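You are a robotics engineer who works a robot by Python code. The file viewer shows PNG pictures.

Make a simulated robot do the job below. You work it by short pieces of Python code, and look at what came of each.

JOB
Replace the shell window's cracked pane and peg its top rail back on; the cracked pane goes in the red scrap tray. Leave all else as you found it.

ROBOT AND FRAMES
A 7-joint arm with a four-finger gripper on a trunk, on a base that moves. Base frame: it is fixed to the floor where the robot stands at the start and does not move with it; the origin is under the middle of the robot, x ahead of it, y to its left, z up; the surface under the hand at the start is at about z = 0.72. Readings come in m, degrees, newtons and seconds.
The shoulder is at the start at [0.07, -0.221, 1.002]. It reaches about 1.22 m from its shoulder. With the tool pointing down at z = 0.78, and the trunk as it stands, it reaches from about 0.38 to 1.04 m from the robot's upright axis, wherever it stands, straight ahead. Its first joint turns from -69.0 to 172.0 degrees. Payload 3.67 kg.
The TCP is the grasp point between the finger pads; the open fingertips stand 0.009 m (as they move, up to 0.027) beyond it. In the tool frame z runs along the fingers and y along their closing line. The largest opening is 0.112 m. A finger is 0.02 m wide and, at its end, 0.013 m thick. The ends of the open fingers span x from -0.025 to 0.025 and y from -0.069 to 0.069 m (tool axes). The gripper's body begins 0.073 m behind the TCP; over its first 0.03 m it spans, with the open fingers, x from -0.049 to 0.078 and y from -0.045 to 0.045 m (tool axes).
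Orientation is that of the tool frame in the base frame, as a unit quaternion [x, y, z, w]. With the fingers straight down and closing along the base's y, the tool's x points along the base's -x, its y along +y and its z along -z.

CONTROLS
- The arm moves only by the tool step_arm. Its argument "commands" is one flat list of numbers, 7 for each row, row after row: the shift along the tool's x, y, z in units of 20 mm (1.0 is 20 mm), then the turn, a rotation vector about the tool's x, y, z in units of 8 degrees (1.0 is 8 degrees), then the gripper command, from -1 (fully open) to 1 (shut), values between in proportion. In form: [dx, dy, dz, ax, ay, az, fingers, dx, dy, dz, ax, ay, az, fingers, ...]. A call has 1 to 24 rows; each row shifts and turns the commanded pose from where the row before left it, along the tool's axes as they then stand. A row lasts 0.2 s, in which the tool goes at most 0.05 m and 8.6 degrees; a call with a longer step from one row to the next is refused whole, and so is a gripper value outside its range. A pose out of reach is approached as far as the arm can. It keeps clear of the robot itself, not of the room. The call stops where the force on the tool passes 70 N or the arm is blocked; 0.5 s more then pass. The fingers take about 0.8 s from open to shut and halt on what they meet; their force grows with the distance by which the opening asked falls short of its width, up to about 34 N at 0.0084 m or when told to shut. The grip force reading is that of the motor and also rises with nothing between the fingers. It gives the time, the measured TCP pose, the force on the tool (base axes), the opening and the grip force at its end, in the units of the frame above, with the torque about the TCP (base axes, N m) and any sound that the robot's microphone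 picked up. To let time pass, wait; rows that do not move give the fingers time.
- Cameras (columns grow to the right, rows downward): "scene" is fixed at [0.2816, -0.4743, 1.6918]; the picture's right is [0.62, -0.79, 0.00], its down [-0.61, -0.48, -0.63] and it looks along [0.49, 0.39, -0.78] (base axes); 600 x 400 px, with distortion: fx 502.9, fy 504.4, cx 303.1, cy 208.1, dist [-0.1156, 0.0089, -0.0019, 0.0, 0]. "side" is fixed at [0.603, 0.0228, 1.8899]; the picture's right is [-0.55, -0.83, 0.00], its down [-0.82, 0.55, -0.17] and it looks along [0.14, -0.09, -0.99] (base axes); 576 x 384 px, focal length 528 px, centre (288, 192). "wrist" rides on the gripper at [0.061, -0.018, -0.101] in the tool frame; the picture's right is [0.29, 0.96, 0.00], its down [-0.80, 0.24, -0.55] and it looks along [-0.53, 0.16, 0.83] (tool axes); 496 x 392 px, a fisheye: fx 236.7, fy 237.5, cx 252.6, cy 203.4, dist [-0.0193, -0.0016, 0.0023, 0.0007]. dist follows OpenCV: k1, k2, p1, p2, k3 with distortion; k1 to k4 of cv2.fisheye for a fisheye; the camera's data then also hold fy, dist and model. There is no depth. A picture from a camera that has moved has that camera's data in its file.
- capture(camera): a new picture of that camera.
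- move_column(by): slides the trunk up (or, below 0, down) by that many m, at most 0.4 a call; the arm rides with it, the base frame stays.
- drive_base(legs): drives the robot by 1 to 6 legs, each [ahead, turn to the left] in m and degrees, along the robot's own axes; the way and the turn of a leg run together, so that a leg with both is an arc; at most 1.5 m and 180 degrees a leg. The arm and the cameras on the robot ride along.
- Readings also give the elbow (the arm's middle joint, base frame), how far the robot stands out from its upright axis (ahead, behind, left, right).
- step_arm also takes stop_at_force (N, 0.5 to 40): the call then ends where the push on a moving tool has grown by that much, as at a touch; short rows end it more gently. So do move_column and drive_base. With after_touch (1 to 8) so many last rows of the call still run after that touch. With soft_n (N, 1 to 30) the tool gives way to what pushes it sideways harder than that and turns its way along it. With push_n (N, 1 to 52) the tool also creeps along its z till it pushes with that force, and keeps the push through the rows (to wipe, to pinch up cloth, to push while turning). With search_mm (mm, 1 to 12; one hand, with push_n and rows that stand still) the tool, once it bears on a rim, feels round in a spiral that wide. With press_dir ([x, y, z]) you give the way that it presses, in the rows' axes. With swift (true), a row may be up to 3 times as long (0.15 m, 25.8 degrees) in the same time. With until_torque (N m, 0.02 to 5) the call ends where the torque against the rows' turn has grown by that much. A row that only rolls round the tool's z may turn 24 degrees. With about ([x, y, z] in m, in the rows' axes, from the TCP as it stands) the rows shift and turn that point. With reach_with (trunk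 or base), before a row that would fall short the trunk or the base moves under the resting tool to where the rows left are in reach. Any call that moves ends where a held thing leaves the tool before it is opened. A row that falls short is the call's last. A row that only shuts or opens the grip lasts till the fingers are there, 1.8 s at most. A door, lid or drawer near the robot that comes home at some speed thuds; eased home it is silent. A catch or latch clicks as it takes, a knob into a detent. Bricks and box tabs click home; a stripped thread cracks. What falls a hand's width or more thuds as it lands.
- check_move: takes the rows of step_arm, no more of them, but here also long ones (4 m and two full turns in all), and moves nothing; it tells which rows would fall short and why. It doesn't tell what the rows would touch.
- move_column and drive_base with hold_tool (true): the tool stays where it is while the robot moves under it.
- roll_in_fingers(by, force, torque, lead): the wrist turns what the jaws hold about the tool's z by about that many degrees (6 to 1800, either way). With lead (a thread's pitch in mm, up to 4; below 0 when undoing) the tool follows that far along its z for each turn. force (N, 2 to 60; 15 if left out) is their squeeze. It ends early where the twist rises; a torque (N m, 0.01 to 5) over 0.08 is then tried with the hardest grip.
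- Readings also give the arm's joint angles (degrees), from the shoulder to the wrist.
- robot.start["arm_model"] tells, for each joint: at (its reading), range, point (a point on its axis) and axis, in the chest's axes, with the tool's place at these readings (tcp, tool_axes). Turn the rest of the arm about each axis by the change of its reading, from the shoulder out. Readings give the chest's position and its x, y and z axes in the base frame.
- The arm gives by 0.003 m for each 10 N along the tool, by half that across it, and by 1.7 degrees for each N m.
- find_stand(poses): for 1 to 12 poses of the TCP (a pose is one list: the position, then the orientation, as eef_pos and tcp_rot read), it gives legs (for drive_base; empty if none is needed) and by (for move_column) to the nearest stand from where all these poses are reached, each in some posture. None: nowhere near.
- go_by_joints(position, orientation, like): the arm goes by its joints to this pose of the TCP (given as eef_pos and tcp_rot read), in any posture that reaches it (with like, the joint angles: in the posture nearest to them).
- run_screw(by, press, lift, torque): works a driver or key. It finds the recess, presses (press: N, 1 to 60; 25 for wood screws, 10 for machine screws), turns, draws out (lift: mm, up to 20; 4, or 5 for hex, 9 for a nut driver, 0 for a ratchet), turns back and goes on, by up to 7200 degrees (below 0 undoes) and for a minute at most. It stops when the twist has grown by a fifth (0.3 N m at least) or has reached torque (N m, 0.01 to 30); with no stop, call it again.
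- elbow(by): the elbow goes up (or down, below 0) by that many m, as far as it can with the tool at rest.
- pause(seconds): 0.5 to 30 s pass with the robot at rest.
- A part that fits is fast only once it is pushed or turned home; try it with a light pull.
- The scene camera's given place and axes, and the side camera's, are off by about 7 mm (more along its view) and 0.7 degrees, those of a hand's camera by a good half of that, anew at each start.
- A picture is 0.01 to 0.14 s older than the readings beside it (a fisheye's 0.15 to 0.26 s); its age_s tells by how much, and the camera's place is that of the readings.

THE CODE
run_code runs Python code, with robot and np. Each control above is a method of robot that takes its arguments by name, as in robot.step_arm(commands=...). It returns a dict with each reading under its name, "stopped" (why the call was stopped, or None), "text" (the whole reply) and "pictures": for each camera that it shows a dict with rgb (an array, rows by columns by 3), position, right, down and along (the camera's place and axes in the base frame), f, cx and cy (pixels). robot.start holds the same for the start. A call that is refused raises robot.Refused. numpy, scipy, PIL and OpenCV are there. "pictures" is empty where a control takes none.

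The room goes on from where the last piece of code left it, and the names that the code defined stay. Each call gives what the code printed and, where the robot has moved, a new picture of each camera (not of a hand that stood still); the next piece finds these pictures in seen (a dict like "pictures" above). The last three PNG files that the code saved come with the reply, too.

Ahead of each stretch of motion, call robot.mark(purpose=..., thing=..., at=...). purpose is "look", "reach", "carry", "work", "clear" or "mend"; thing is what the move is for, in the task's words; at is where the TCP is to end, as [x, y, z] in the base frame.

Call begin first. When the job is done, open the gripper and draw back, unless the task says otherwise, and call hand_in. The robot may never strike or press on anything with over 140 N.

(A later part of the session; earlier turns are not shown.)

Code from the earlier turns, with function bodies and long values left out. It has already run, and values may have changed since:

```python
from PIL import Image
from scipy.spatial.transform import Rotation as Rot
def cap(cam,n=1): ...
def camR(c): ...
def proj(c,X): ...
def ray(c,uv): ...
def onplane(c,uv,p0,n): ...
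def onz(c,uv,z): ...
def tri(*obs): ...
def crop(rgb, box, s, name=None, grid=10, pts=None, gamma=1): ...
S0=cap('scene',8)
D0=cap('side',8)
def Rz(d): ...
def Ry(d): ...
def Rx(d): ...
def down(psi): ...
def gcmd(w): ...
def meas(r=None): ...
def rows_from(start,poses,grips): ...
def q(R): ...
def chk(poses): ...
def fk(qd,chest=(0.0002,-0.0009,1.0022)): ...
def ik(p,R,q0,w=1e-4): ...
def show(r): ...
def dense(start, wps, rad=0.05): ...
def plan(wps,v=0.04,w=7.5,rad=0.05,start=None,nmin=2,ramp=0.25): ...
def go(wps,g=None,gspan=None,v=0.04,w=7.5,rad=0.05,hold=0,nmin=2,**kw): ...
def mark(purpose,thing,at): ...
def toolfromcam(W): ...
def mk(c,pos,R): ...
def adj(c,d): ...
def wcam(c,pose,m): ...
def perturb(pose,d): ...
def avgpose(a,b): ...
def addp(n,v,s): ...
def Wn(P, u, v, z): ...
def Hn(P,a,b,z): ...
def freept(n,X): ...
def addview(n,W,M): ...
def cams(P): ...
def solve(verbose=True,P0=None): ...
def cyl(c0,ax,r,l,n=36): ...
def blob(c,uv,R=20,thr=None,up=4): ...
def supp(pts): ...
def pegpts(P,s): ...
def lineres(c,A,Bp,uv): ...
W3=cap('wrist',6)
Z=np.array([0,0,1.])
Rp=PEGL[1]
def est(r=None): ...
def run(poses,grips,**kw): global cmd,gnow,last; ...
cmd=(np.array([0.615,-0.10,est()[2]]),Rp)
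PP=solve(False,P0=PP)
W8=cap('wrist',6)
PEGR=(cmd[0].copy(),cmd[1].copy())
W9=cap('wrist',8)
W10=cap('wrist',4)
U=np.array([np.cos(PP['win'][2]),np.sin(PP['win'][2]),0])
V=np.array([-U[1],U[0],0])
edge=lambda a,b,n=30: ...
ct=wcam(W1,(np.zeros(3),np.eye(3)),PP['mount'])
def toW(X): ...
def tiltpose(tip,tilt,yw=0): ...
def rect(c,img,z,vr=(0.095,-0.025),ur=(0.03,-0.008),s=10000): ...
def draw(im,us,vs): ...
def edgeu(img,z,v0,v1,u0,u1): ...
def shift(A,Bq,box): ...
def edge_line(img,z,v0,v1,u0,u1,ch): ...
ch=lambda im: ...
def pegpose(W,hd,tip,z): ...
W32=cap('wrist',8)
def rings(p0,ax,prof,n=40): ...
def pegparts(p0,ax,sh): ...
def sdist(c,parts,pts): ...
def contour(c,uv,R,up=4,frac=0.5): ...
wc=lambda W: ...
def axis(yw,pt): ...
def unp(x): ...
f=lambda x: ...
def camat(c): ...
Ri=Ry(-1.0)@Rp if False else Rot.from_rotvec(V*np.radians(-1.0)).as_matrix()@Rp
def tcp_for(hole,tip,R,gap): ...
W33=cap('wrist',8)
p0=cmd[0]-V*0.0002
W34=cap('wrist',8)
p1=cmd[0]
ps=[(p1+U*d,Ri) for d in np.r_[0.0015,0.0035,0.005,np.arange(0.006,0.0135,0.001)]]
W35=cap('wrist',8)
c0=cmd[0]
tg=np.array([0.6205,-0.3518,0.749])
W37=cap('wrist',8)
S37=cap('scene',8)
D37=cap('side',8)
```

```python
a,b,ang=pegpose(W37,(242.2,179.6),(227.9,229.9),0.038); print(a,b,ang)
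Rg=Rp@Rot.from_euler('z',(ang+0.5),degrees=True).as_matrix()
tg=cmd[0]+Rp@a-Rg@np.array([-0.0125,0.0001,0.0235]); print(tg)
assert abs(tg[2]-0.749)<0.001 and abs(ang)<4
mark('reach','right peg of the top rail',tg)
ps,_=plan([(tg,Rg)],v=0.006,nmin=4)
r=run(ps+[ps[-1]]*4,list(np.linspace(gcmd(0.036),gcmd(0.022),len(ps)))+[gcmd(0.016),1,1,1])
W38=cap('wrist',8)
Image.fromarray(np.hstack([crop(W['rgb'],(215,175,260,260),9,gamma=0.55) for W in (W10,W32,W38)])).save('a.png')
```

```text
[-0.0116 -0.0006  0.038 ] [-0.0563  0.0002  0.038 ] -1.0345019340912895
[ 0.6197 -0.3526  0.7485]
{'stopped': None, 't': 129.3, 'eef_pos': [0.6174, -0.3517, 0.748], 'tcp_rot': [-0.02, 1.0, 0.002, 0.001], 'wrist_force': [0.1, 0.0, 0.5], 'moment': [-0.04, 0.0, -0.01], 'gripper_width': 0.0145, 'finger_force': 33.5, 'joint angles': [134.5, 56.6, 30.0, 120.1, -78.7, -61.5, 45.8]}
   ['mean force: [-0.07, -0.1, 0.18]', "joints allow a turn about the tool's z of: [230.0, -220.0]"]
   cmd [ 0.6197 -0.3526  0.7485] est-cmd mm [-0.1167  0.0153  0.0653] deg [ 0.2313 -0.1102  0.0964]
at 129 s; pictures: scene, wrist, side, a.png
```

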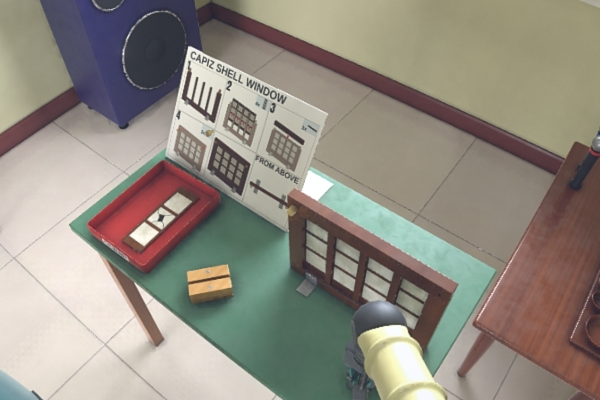

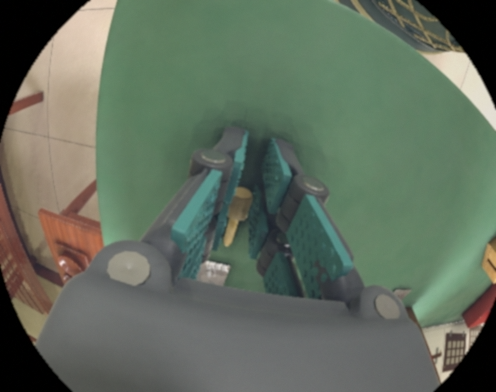

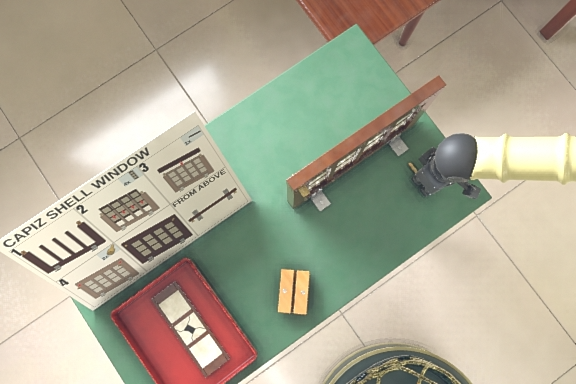

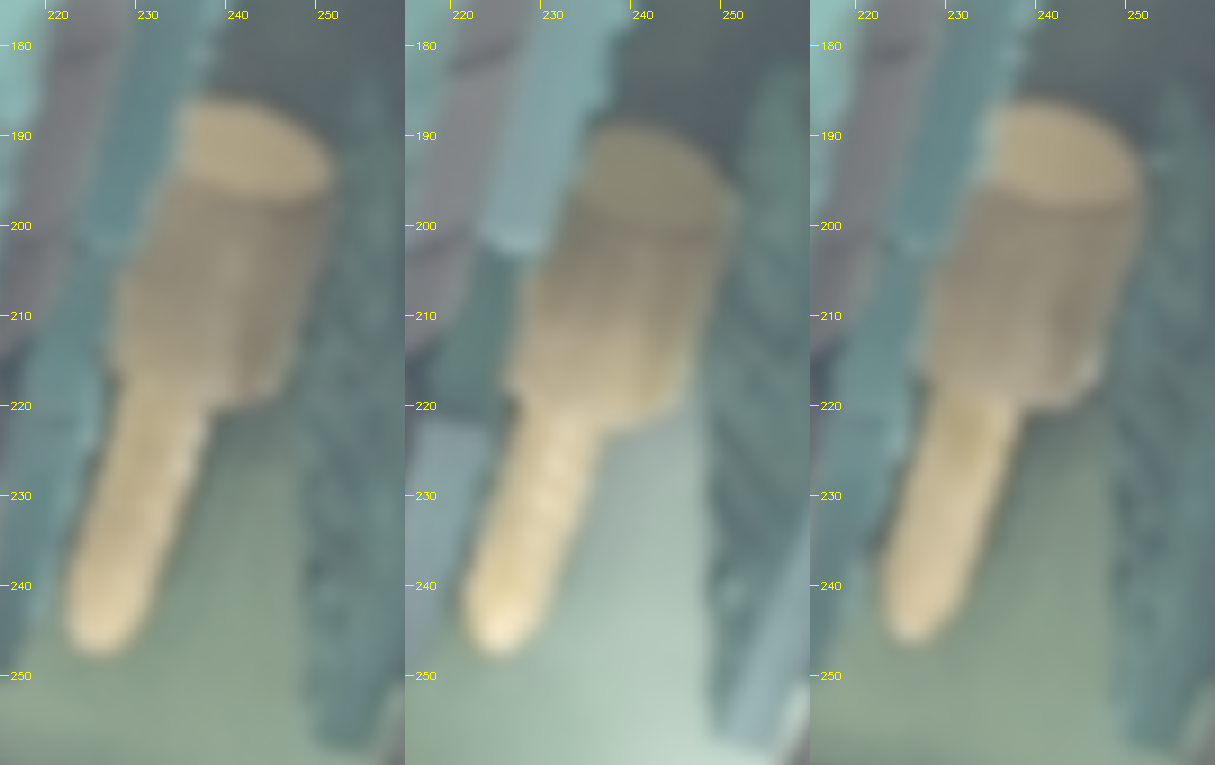

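```python
print(pegpose(W38,(242.2,192.2),(226.6,244.6),0.0235))
tipR=onz(ct,(226.6,244.6),0.0238); print(tipR)
Ri2=Rot.from_rotvec(V*np.radians(-0.4)).as_matrix()@Rp
holeR=Wn(PP,0,-0.1543+0.0007,0)*[1,1,0]+Z*0.9460
pre=tcp_for(holeR,tipR,Ri2,0.005); print(pre,PEGR[0]-U*0.036)
mark('carry','right peg of the top rail',pre+U*0.036)
r=go([(cmd[0]+Z*0.08,cmd[1]),(pre-U*0.05,Ri2),(pre,Ri2)],v=0.03,rad=[0.04,0.045])
W39=cap('wrist',8); S39=cap('scene',6); D39=cap('side',8)
Image.fromarray(np.hstack([crop(W['rgb'],(208,222,248,285),10,gamma=0.55) for W in (W9,W33,W39)])).save('a.png')
crop(D39['rgb'],(420,75,465,120),16,'b.png',gamma=0.9)
```

```text
(array([-0.0126,  0.0002,  0.0235]), array([-0.058 ,  0.0008,  0.0235]), np.float64(-0.7689873175720744))
[-0.0583  0.0008  0.0238]
[ 0.6809 -0.3988  0.97  ] [ 0.68   -0.3985  0.969 ]
{'stopped': None, 't': 132.2, 'eef_pos': [0.6798, -0.399, 0.9703], 'tcp_rot': [-0.015, 1.0, 0.003, 0.005], 'wrist_force': [-0.3, 0.0, 0.8], 'moment': [0.01, -0.01, 0.01], 'gripper_width': 0.0145, 'finger_force': 33.5, 'joint angles': [147.4, 55.4, 36.2, 106.0, -62.8, -80.5, 32.0]}
   ["joints allow a turn about the tool's z of: [210.0, -210.0]"]
   cmd [ 0.6809 -0.3988  0.97  ] est-cmd mm [ 0.2568 -0.6217  0.5904] deg [ 0.3401 -0.168   0.0592]
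at 132 s; pictures: scene, wrist, side, a.png, b.png
```

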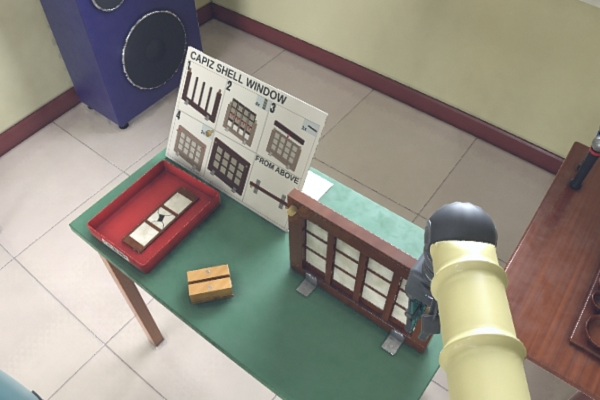

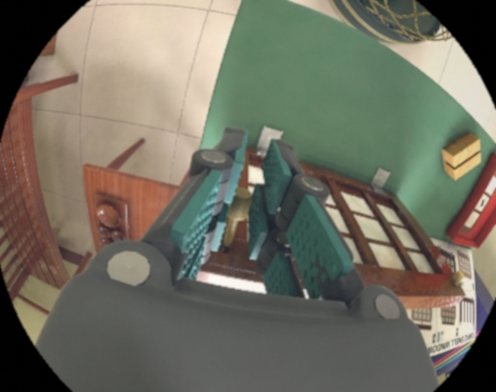

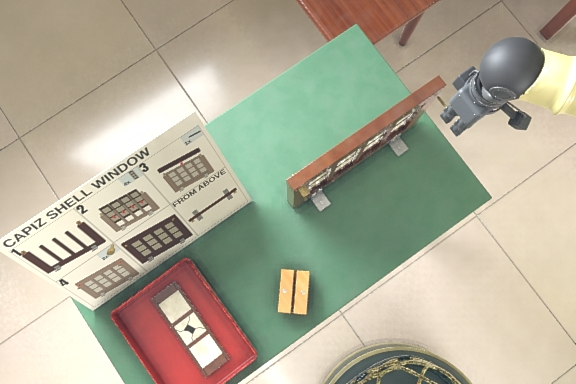

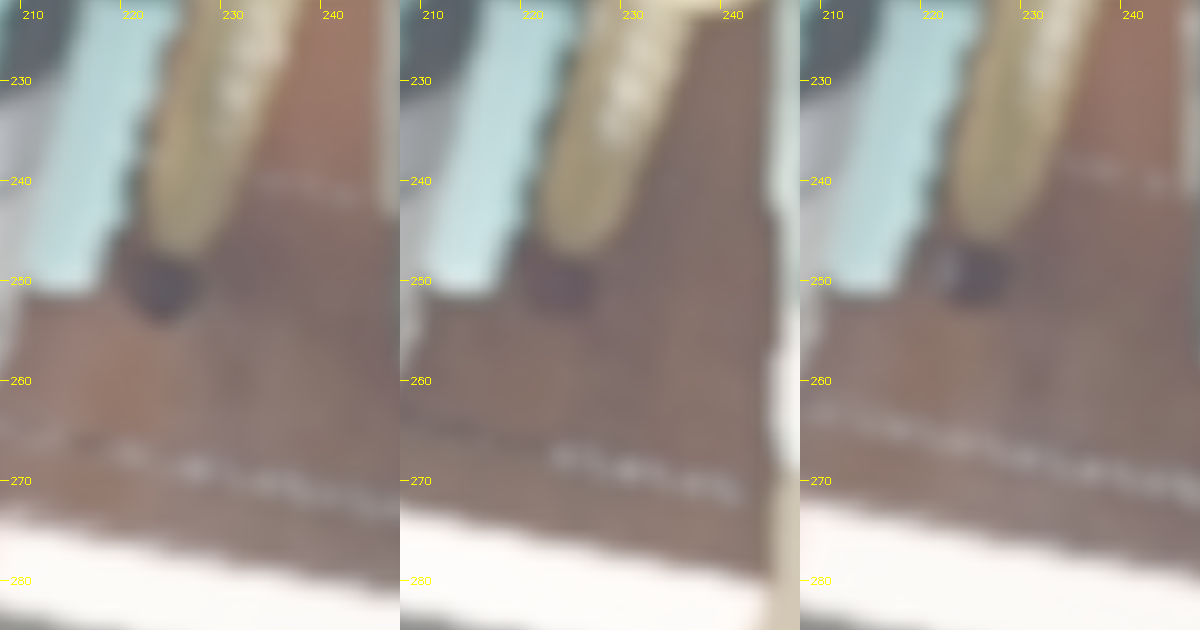

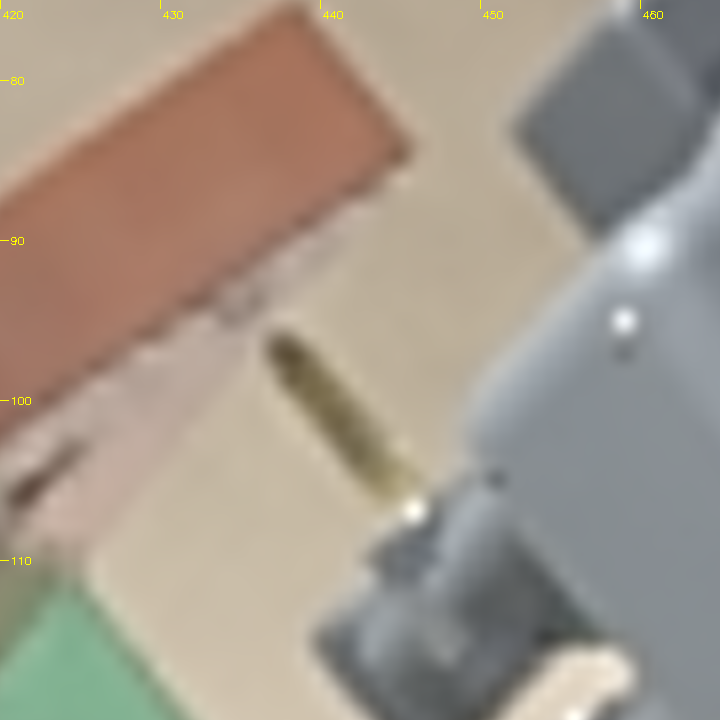

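```python
p0=cmd[0]+V*0.0001-Z*0.0002
mark('work','right peg of the top rail',p0+U*0.036)
ps=[(p0+U*d,Ri2) for d in np.r_[0.001,np.arange(0.003,0.0315,0.002)]]
r=run(ps,[1]*len(ps),stop_at_force=7)
print('advance',(cmd[0]-p0)@U)
if not r['stopped'] and abs(r['wrist_force'][0])<4:
    ps=[(p0+U*d,Ri2) for d in np.r_[0.0325,0.034,np.arange(0.035,0.0405,0.001)]]
    r=run(ps,[1]*len(ps),stop_at_force=14)
    print('advance',(cmd[0]-p0)@U)
W40=cap('wrist',8); D40=cap('side',6)
Image.fromarray(np.hstack([crop(W['rgb'],(210,175,270,280),9,gamma=0.45) for W in (W8,W40)])).save('a.png')
crop(D40['rgb'],(415,70,460,115),16,'b.png',gamma=0.9)
```

```text
{'stopped': None, 't': 135.9, 'eef_pos': [0.7112, -0.3967, 0.9694], 'tcp_rot': [-0.015, 1.0, 0.003, 0.005], 'wrist_force': [0.0, 0.2, -0.1], 'moment': [0.02, -0.01, -0.01], 'gripper_width': 0.0145, 'finger_force': 33.7, 'joint angles': [144.1, 52.7, 37.5, 101.6, -61.8, -79.8, 30.1]}
   ["joints allow a turn about the tool's z of: [210.0, -200.0]"]
   cmd [ 0.7119 -0.3978  0.9698] est-cmd mm [0.6458 0.4257 0.121 ] deg [ 0.3401 -0.168   0.0592]
advance 0.030999999999999975
{'stopped': "stopped in row 8: the force on the tool changed by as much as was asked; the commanded pose now lies on the row's line, as far along as the tool got", 't': 138.1, 'eef_pos': [0.7153, -0.3965, 0.97], 'tcp_rot': [-0.016, 1.0, 0.003, -0.002], 'wrist_force': [-4.4, -1.1, 2.0], 'moment': [-0.04, 0.02, -0.02], 'gripper_width': 0.0145, 'finger_force': 34.3, 'joint angles': [143.7, 52.1, 37.4, 100.7, -61.2, -80.0, 29.7]}
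   ["joints allow a turn about the tool's z of: [210.0, -200.0]", "stopped in row 8: the force on the tool changed by as much as was asked; the commanded pose now lies on the row's line, as far along as the tool got"]
   cmd [ 0.7163 -0.3977  0.9698] est-cmd mm [-0.0123  0.4193  0.246 ] deg [0.3281 0.6339 0.1739]
advance 0.035408723534856204
at 138 s; pictures: scene, wrist, side, a.png, b.png
```

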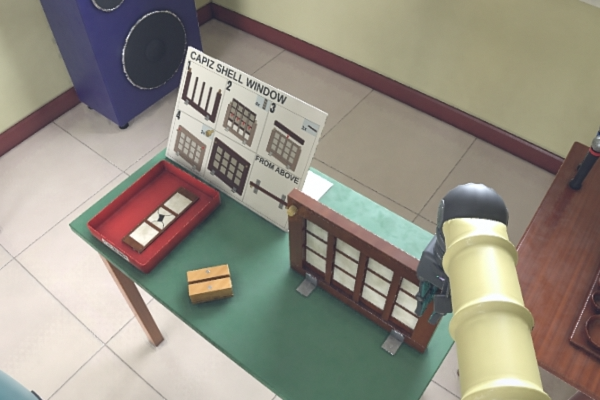

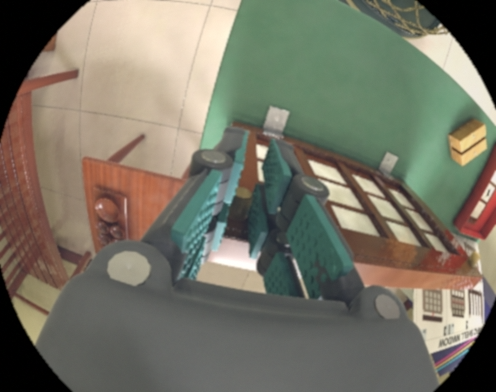

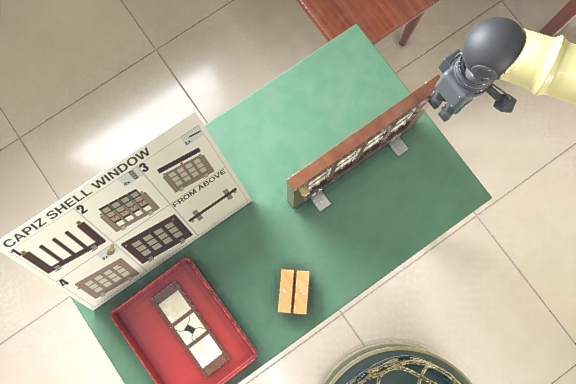

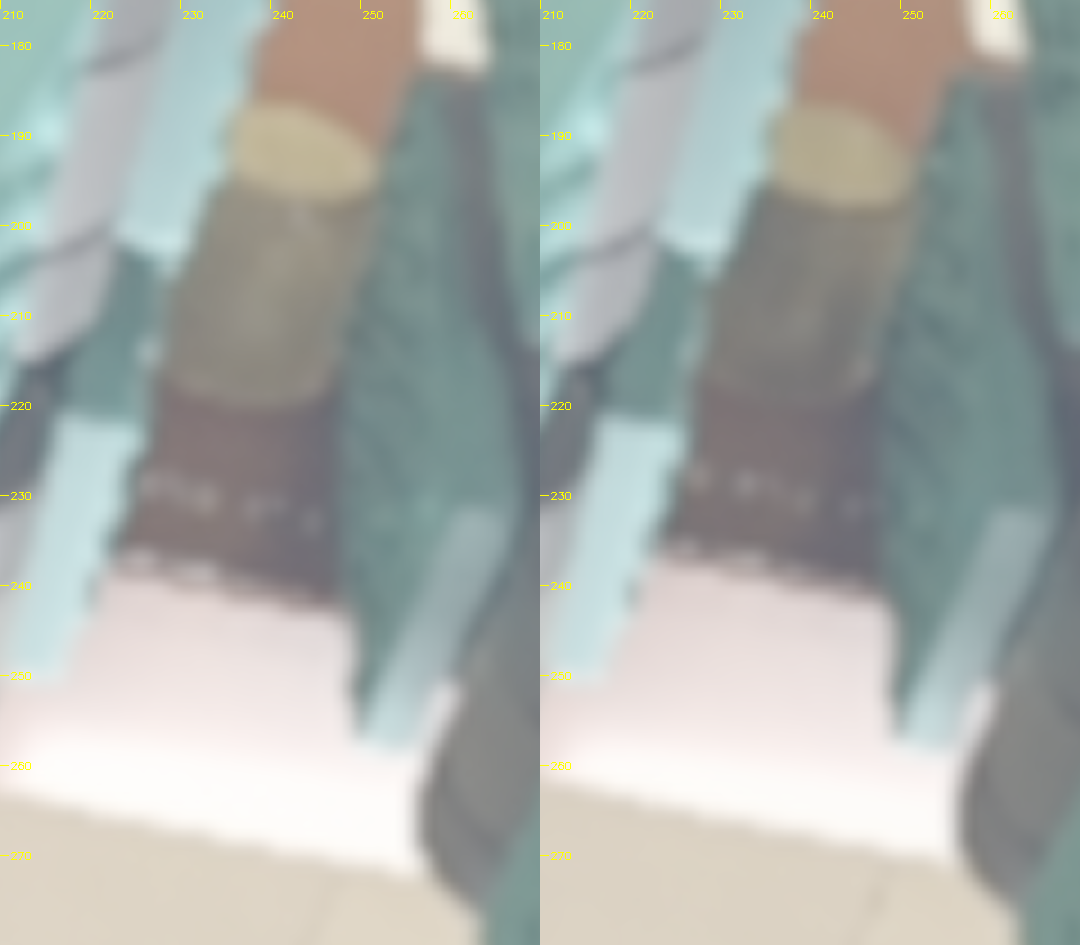

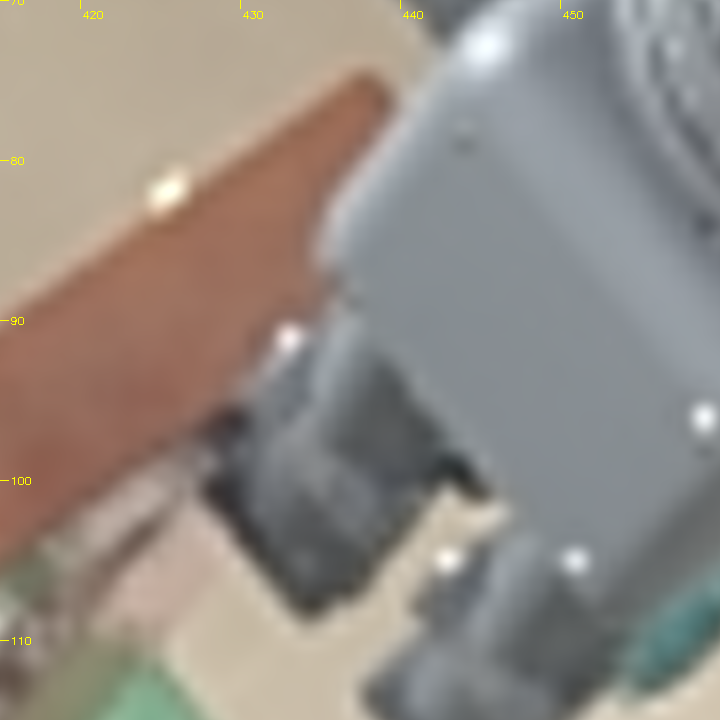

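```python
c0=cmd[0]; endp=np.array([0.58,-0.42,1.07])
mark('clear','right peg of the top rail',endp)
r=run([(c0-U*d,Ri2) for d in (0.0005,0.001,0.001,0.001)],[gcmd(0.010),gcmd(0.018),gcmd(0.027),gcmd(0.036)])
r=go([(cmd[0]-U*0.06,Rp),(endp,Rp)],g=-1,gspan=(0.6,1.7),v=0.03,rad=0.035,hold=1)
S41=cap('scene',8); D41=cap('side',8); W41=cap('wrist',4)
Image.fromarray(np.hstack([crop(W['rgb'],(280,180,470,360),3.4,gamma=0.75) for W in (S0,S41)])).save('a.png')
Image.fromarray(np.hstack([crop(W['rgb'],(275,65,455,225),3.6,gamma=0.9) for W in (D0,D41)])).save('b.png')
crop(W41['rgb'],(0,0,496,392),2.5,'c.png',grid=0,gamma=0.8)
print('peg R',shift(D0,D41,(431,91,445,104)),'peg L',shift(D0,D41,(298,184,311,198)),'holder',shift(D0,D41,(298,264,313,280)),'tray',shift(D0,D41,(175,252,198,270)),'board',shift(D0,D41,(150,140,230,200)))
```

```text
{'stopped': None, 't': 139.8, 'eef_pos': [0.7152, -0.397, 0.9696], 'tcp_rot': [-0.016, 1.0, 0.003, 0.005], 'wrist_force': [0.3, 0.3, 0.9], 'moment': [-0.02, 0.0, -0.01], 'gripper_width': 0.0355, 'finger_force': 0.1, 'joint angles': [144.1, 52.4, 37.3, 101.2, -61.6, -79.3, 29.8]}
   ['mean force: [-0.35, 0.3, -0.09]', "joints allow a turn about the tool's z of: [210.0, -200.0]"]
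   cmd [ 0.7153 -0.3977  0.9698] est-cmd mm [0.6928 0.3027 0.1851] deg [ 0.3397 -0.168   0.1738]
{'stopped': None, 't': 142.4, 'eef_pos': [0.5804, -0.4219, 1.0704], 'tcp_rot': [-0.016, 1.0, 0.003, -0.002], 'wrist_force': [0.1, -0.3, 0.3], 'moment': [-0.02, -0.03, -0.02], 'gripper_width': 0.1121, 'finger_force': 0.1, 'joint angles': [160.0, 64.5, 39.6, 112.3, -60.8, -95.9, 35.1]}
   ["joints allow a turn about the tool's z of: [140.0, -210.0]"]
   cmd [ 0.58 -0.42  1.07] est-cmd mm [ 0.6519 -1.6657  0.2675] deg [0.3404 0.2341 0.1726]
peg R [ 0.047 -0.261  0.925] peg L [-0.109 -0.117  0.918] holder [0.009 0.004 0.997] tray [-0.006  0.01   0.996] board [-0.009  0.008  0.999]
at 142 s; pictures: scene, wrist, side, a.png, b.png, c.png
```

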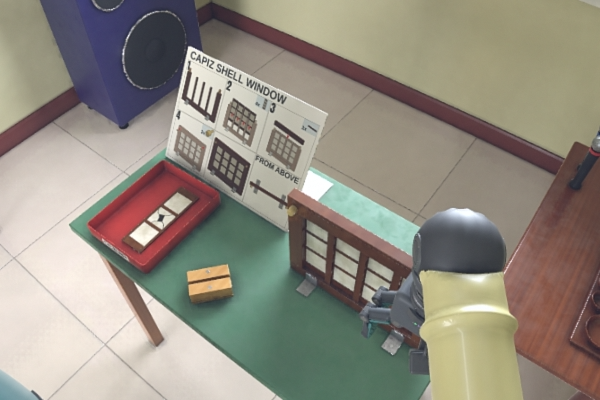

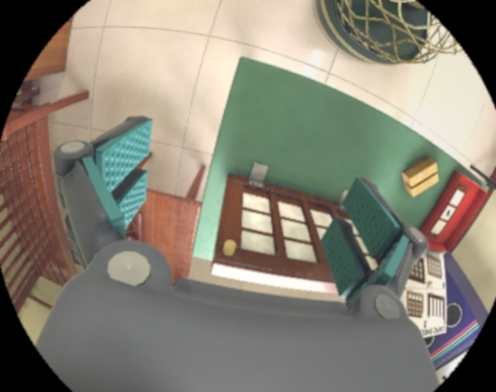

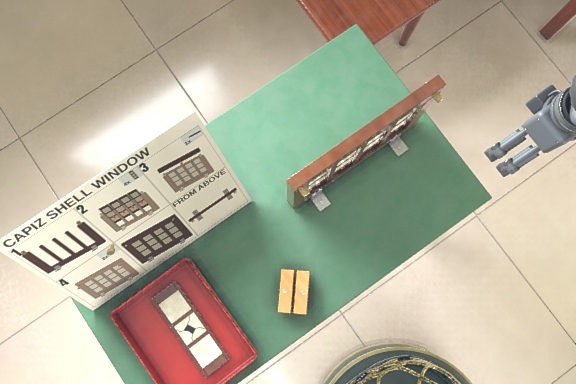

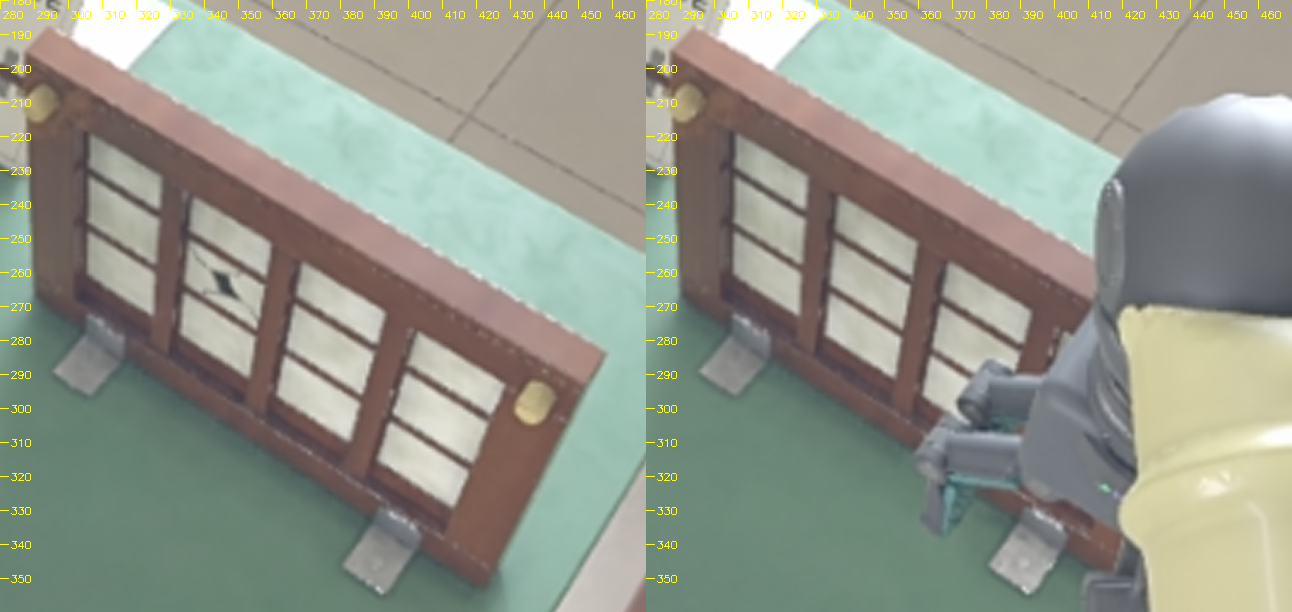

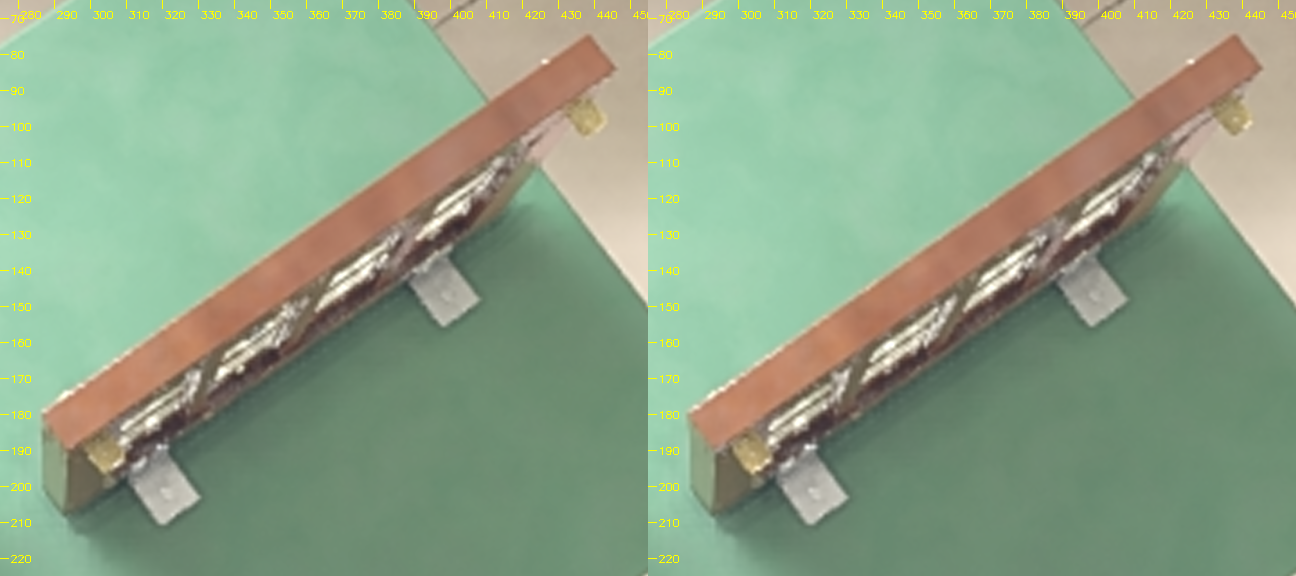

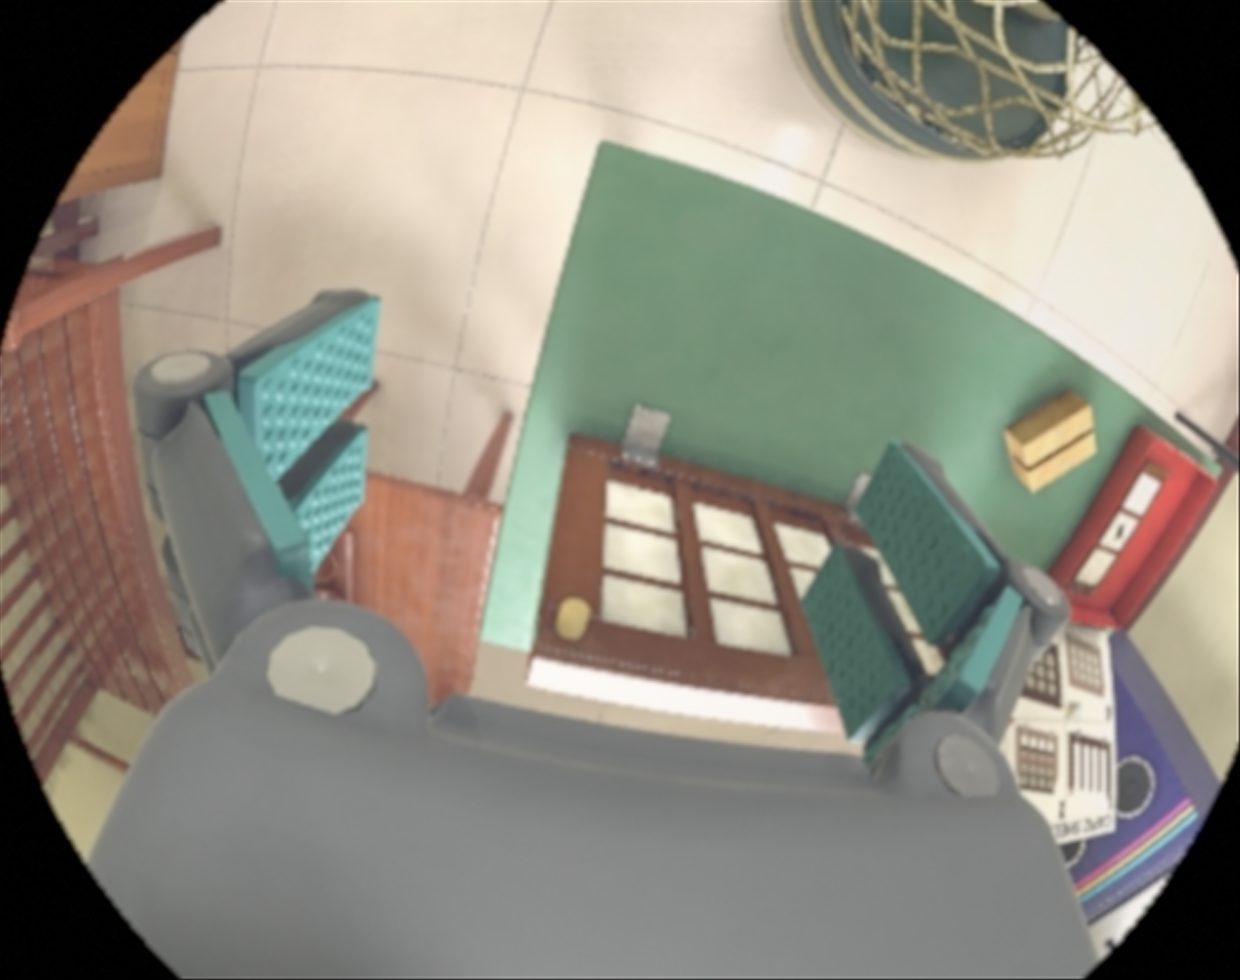

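Request:
hand_in()

```text
Handed in.
```

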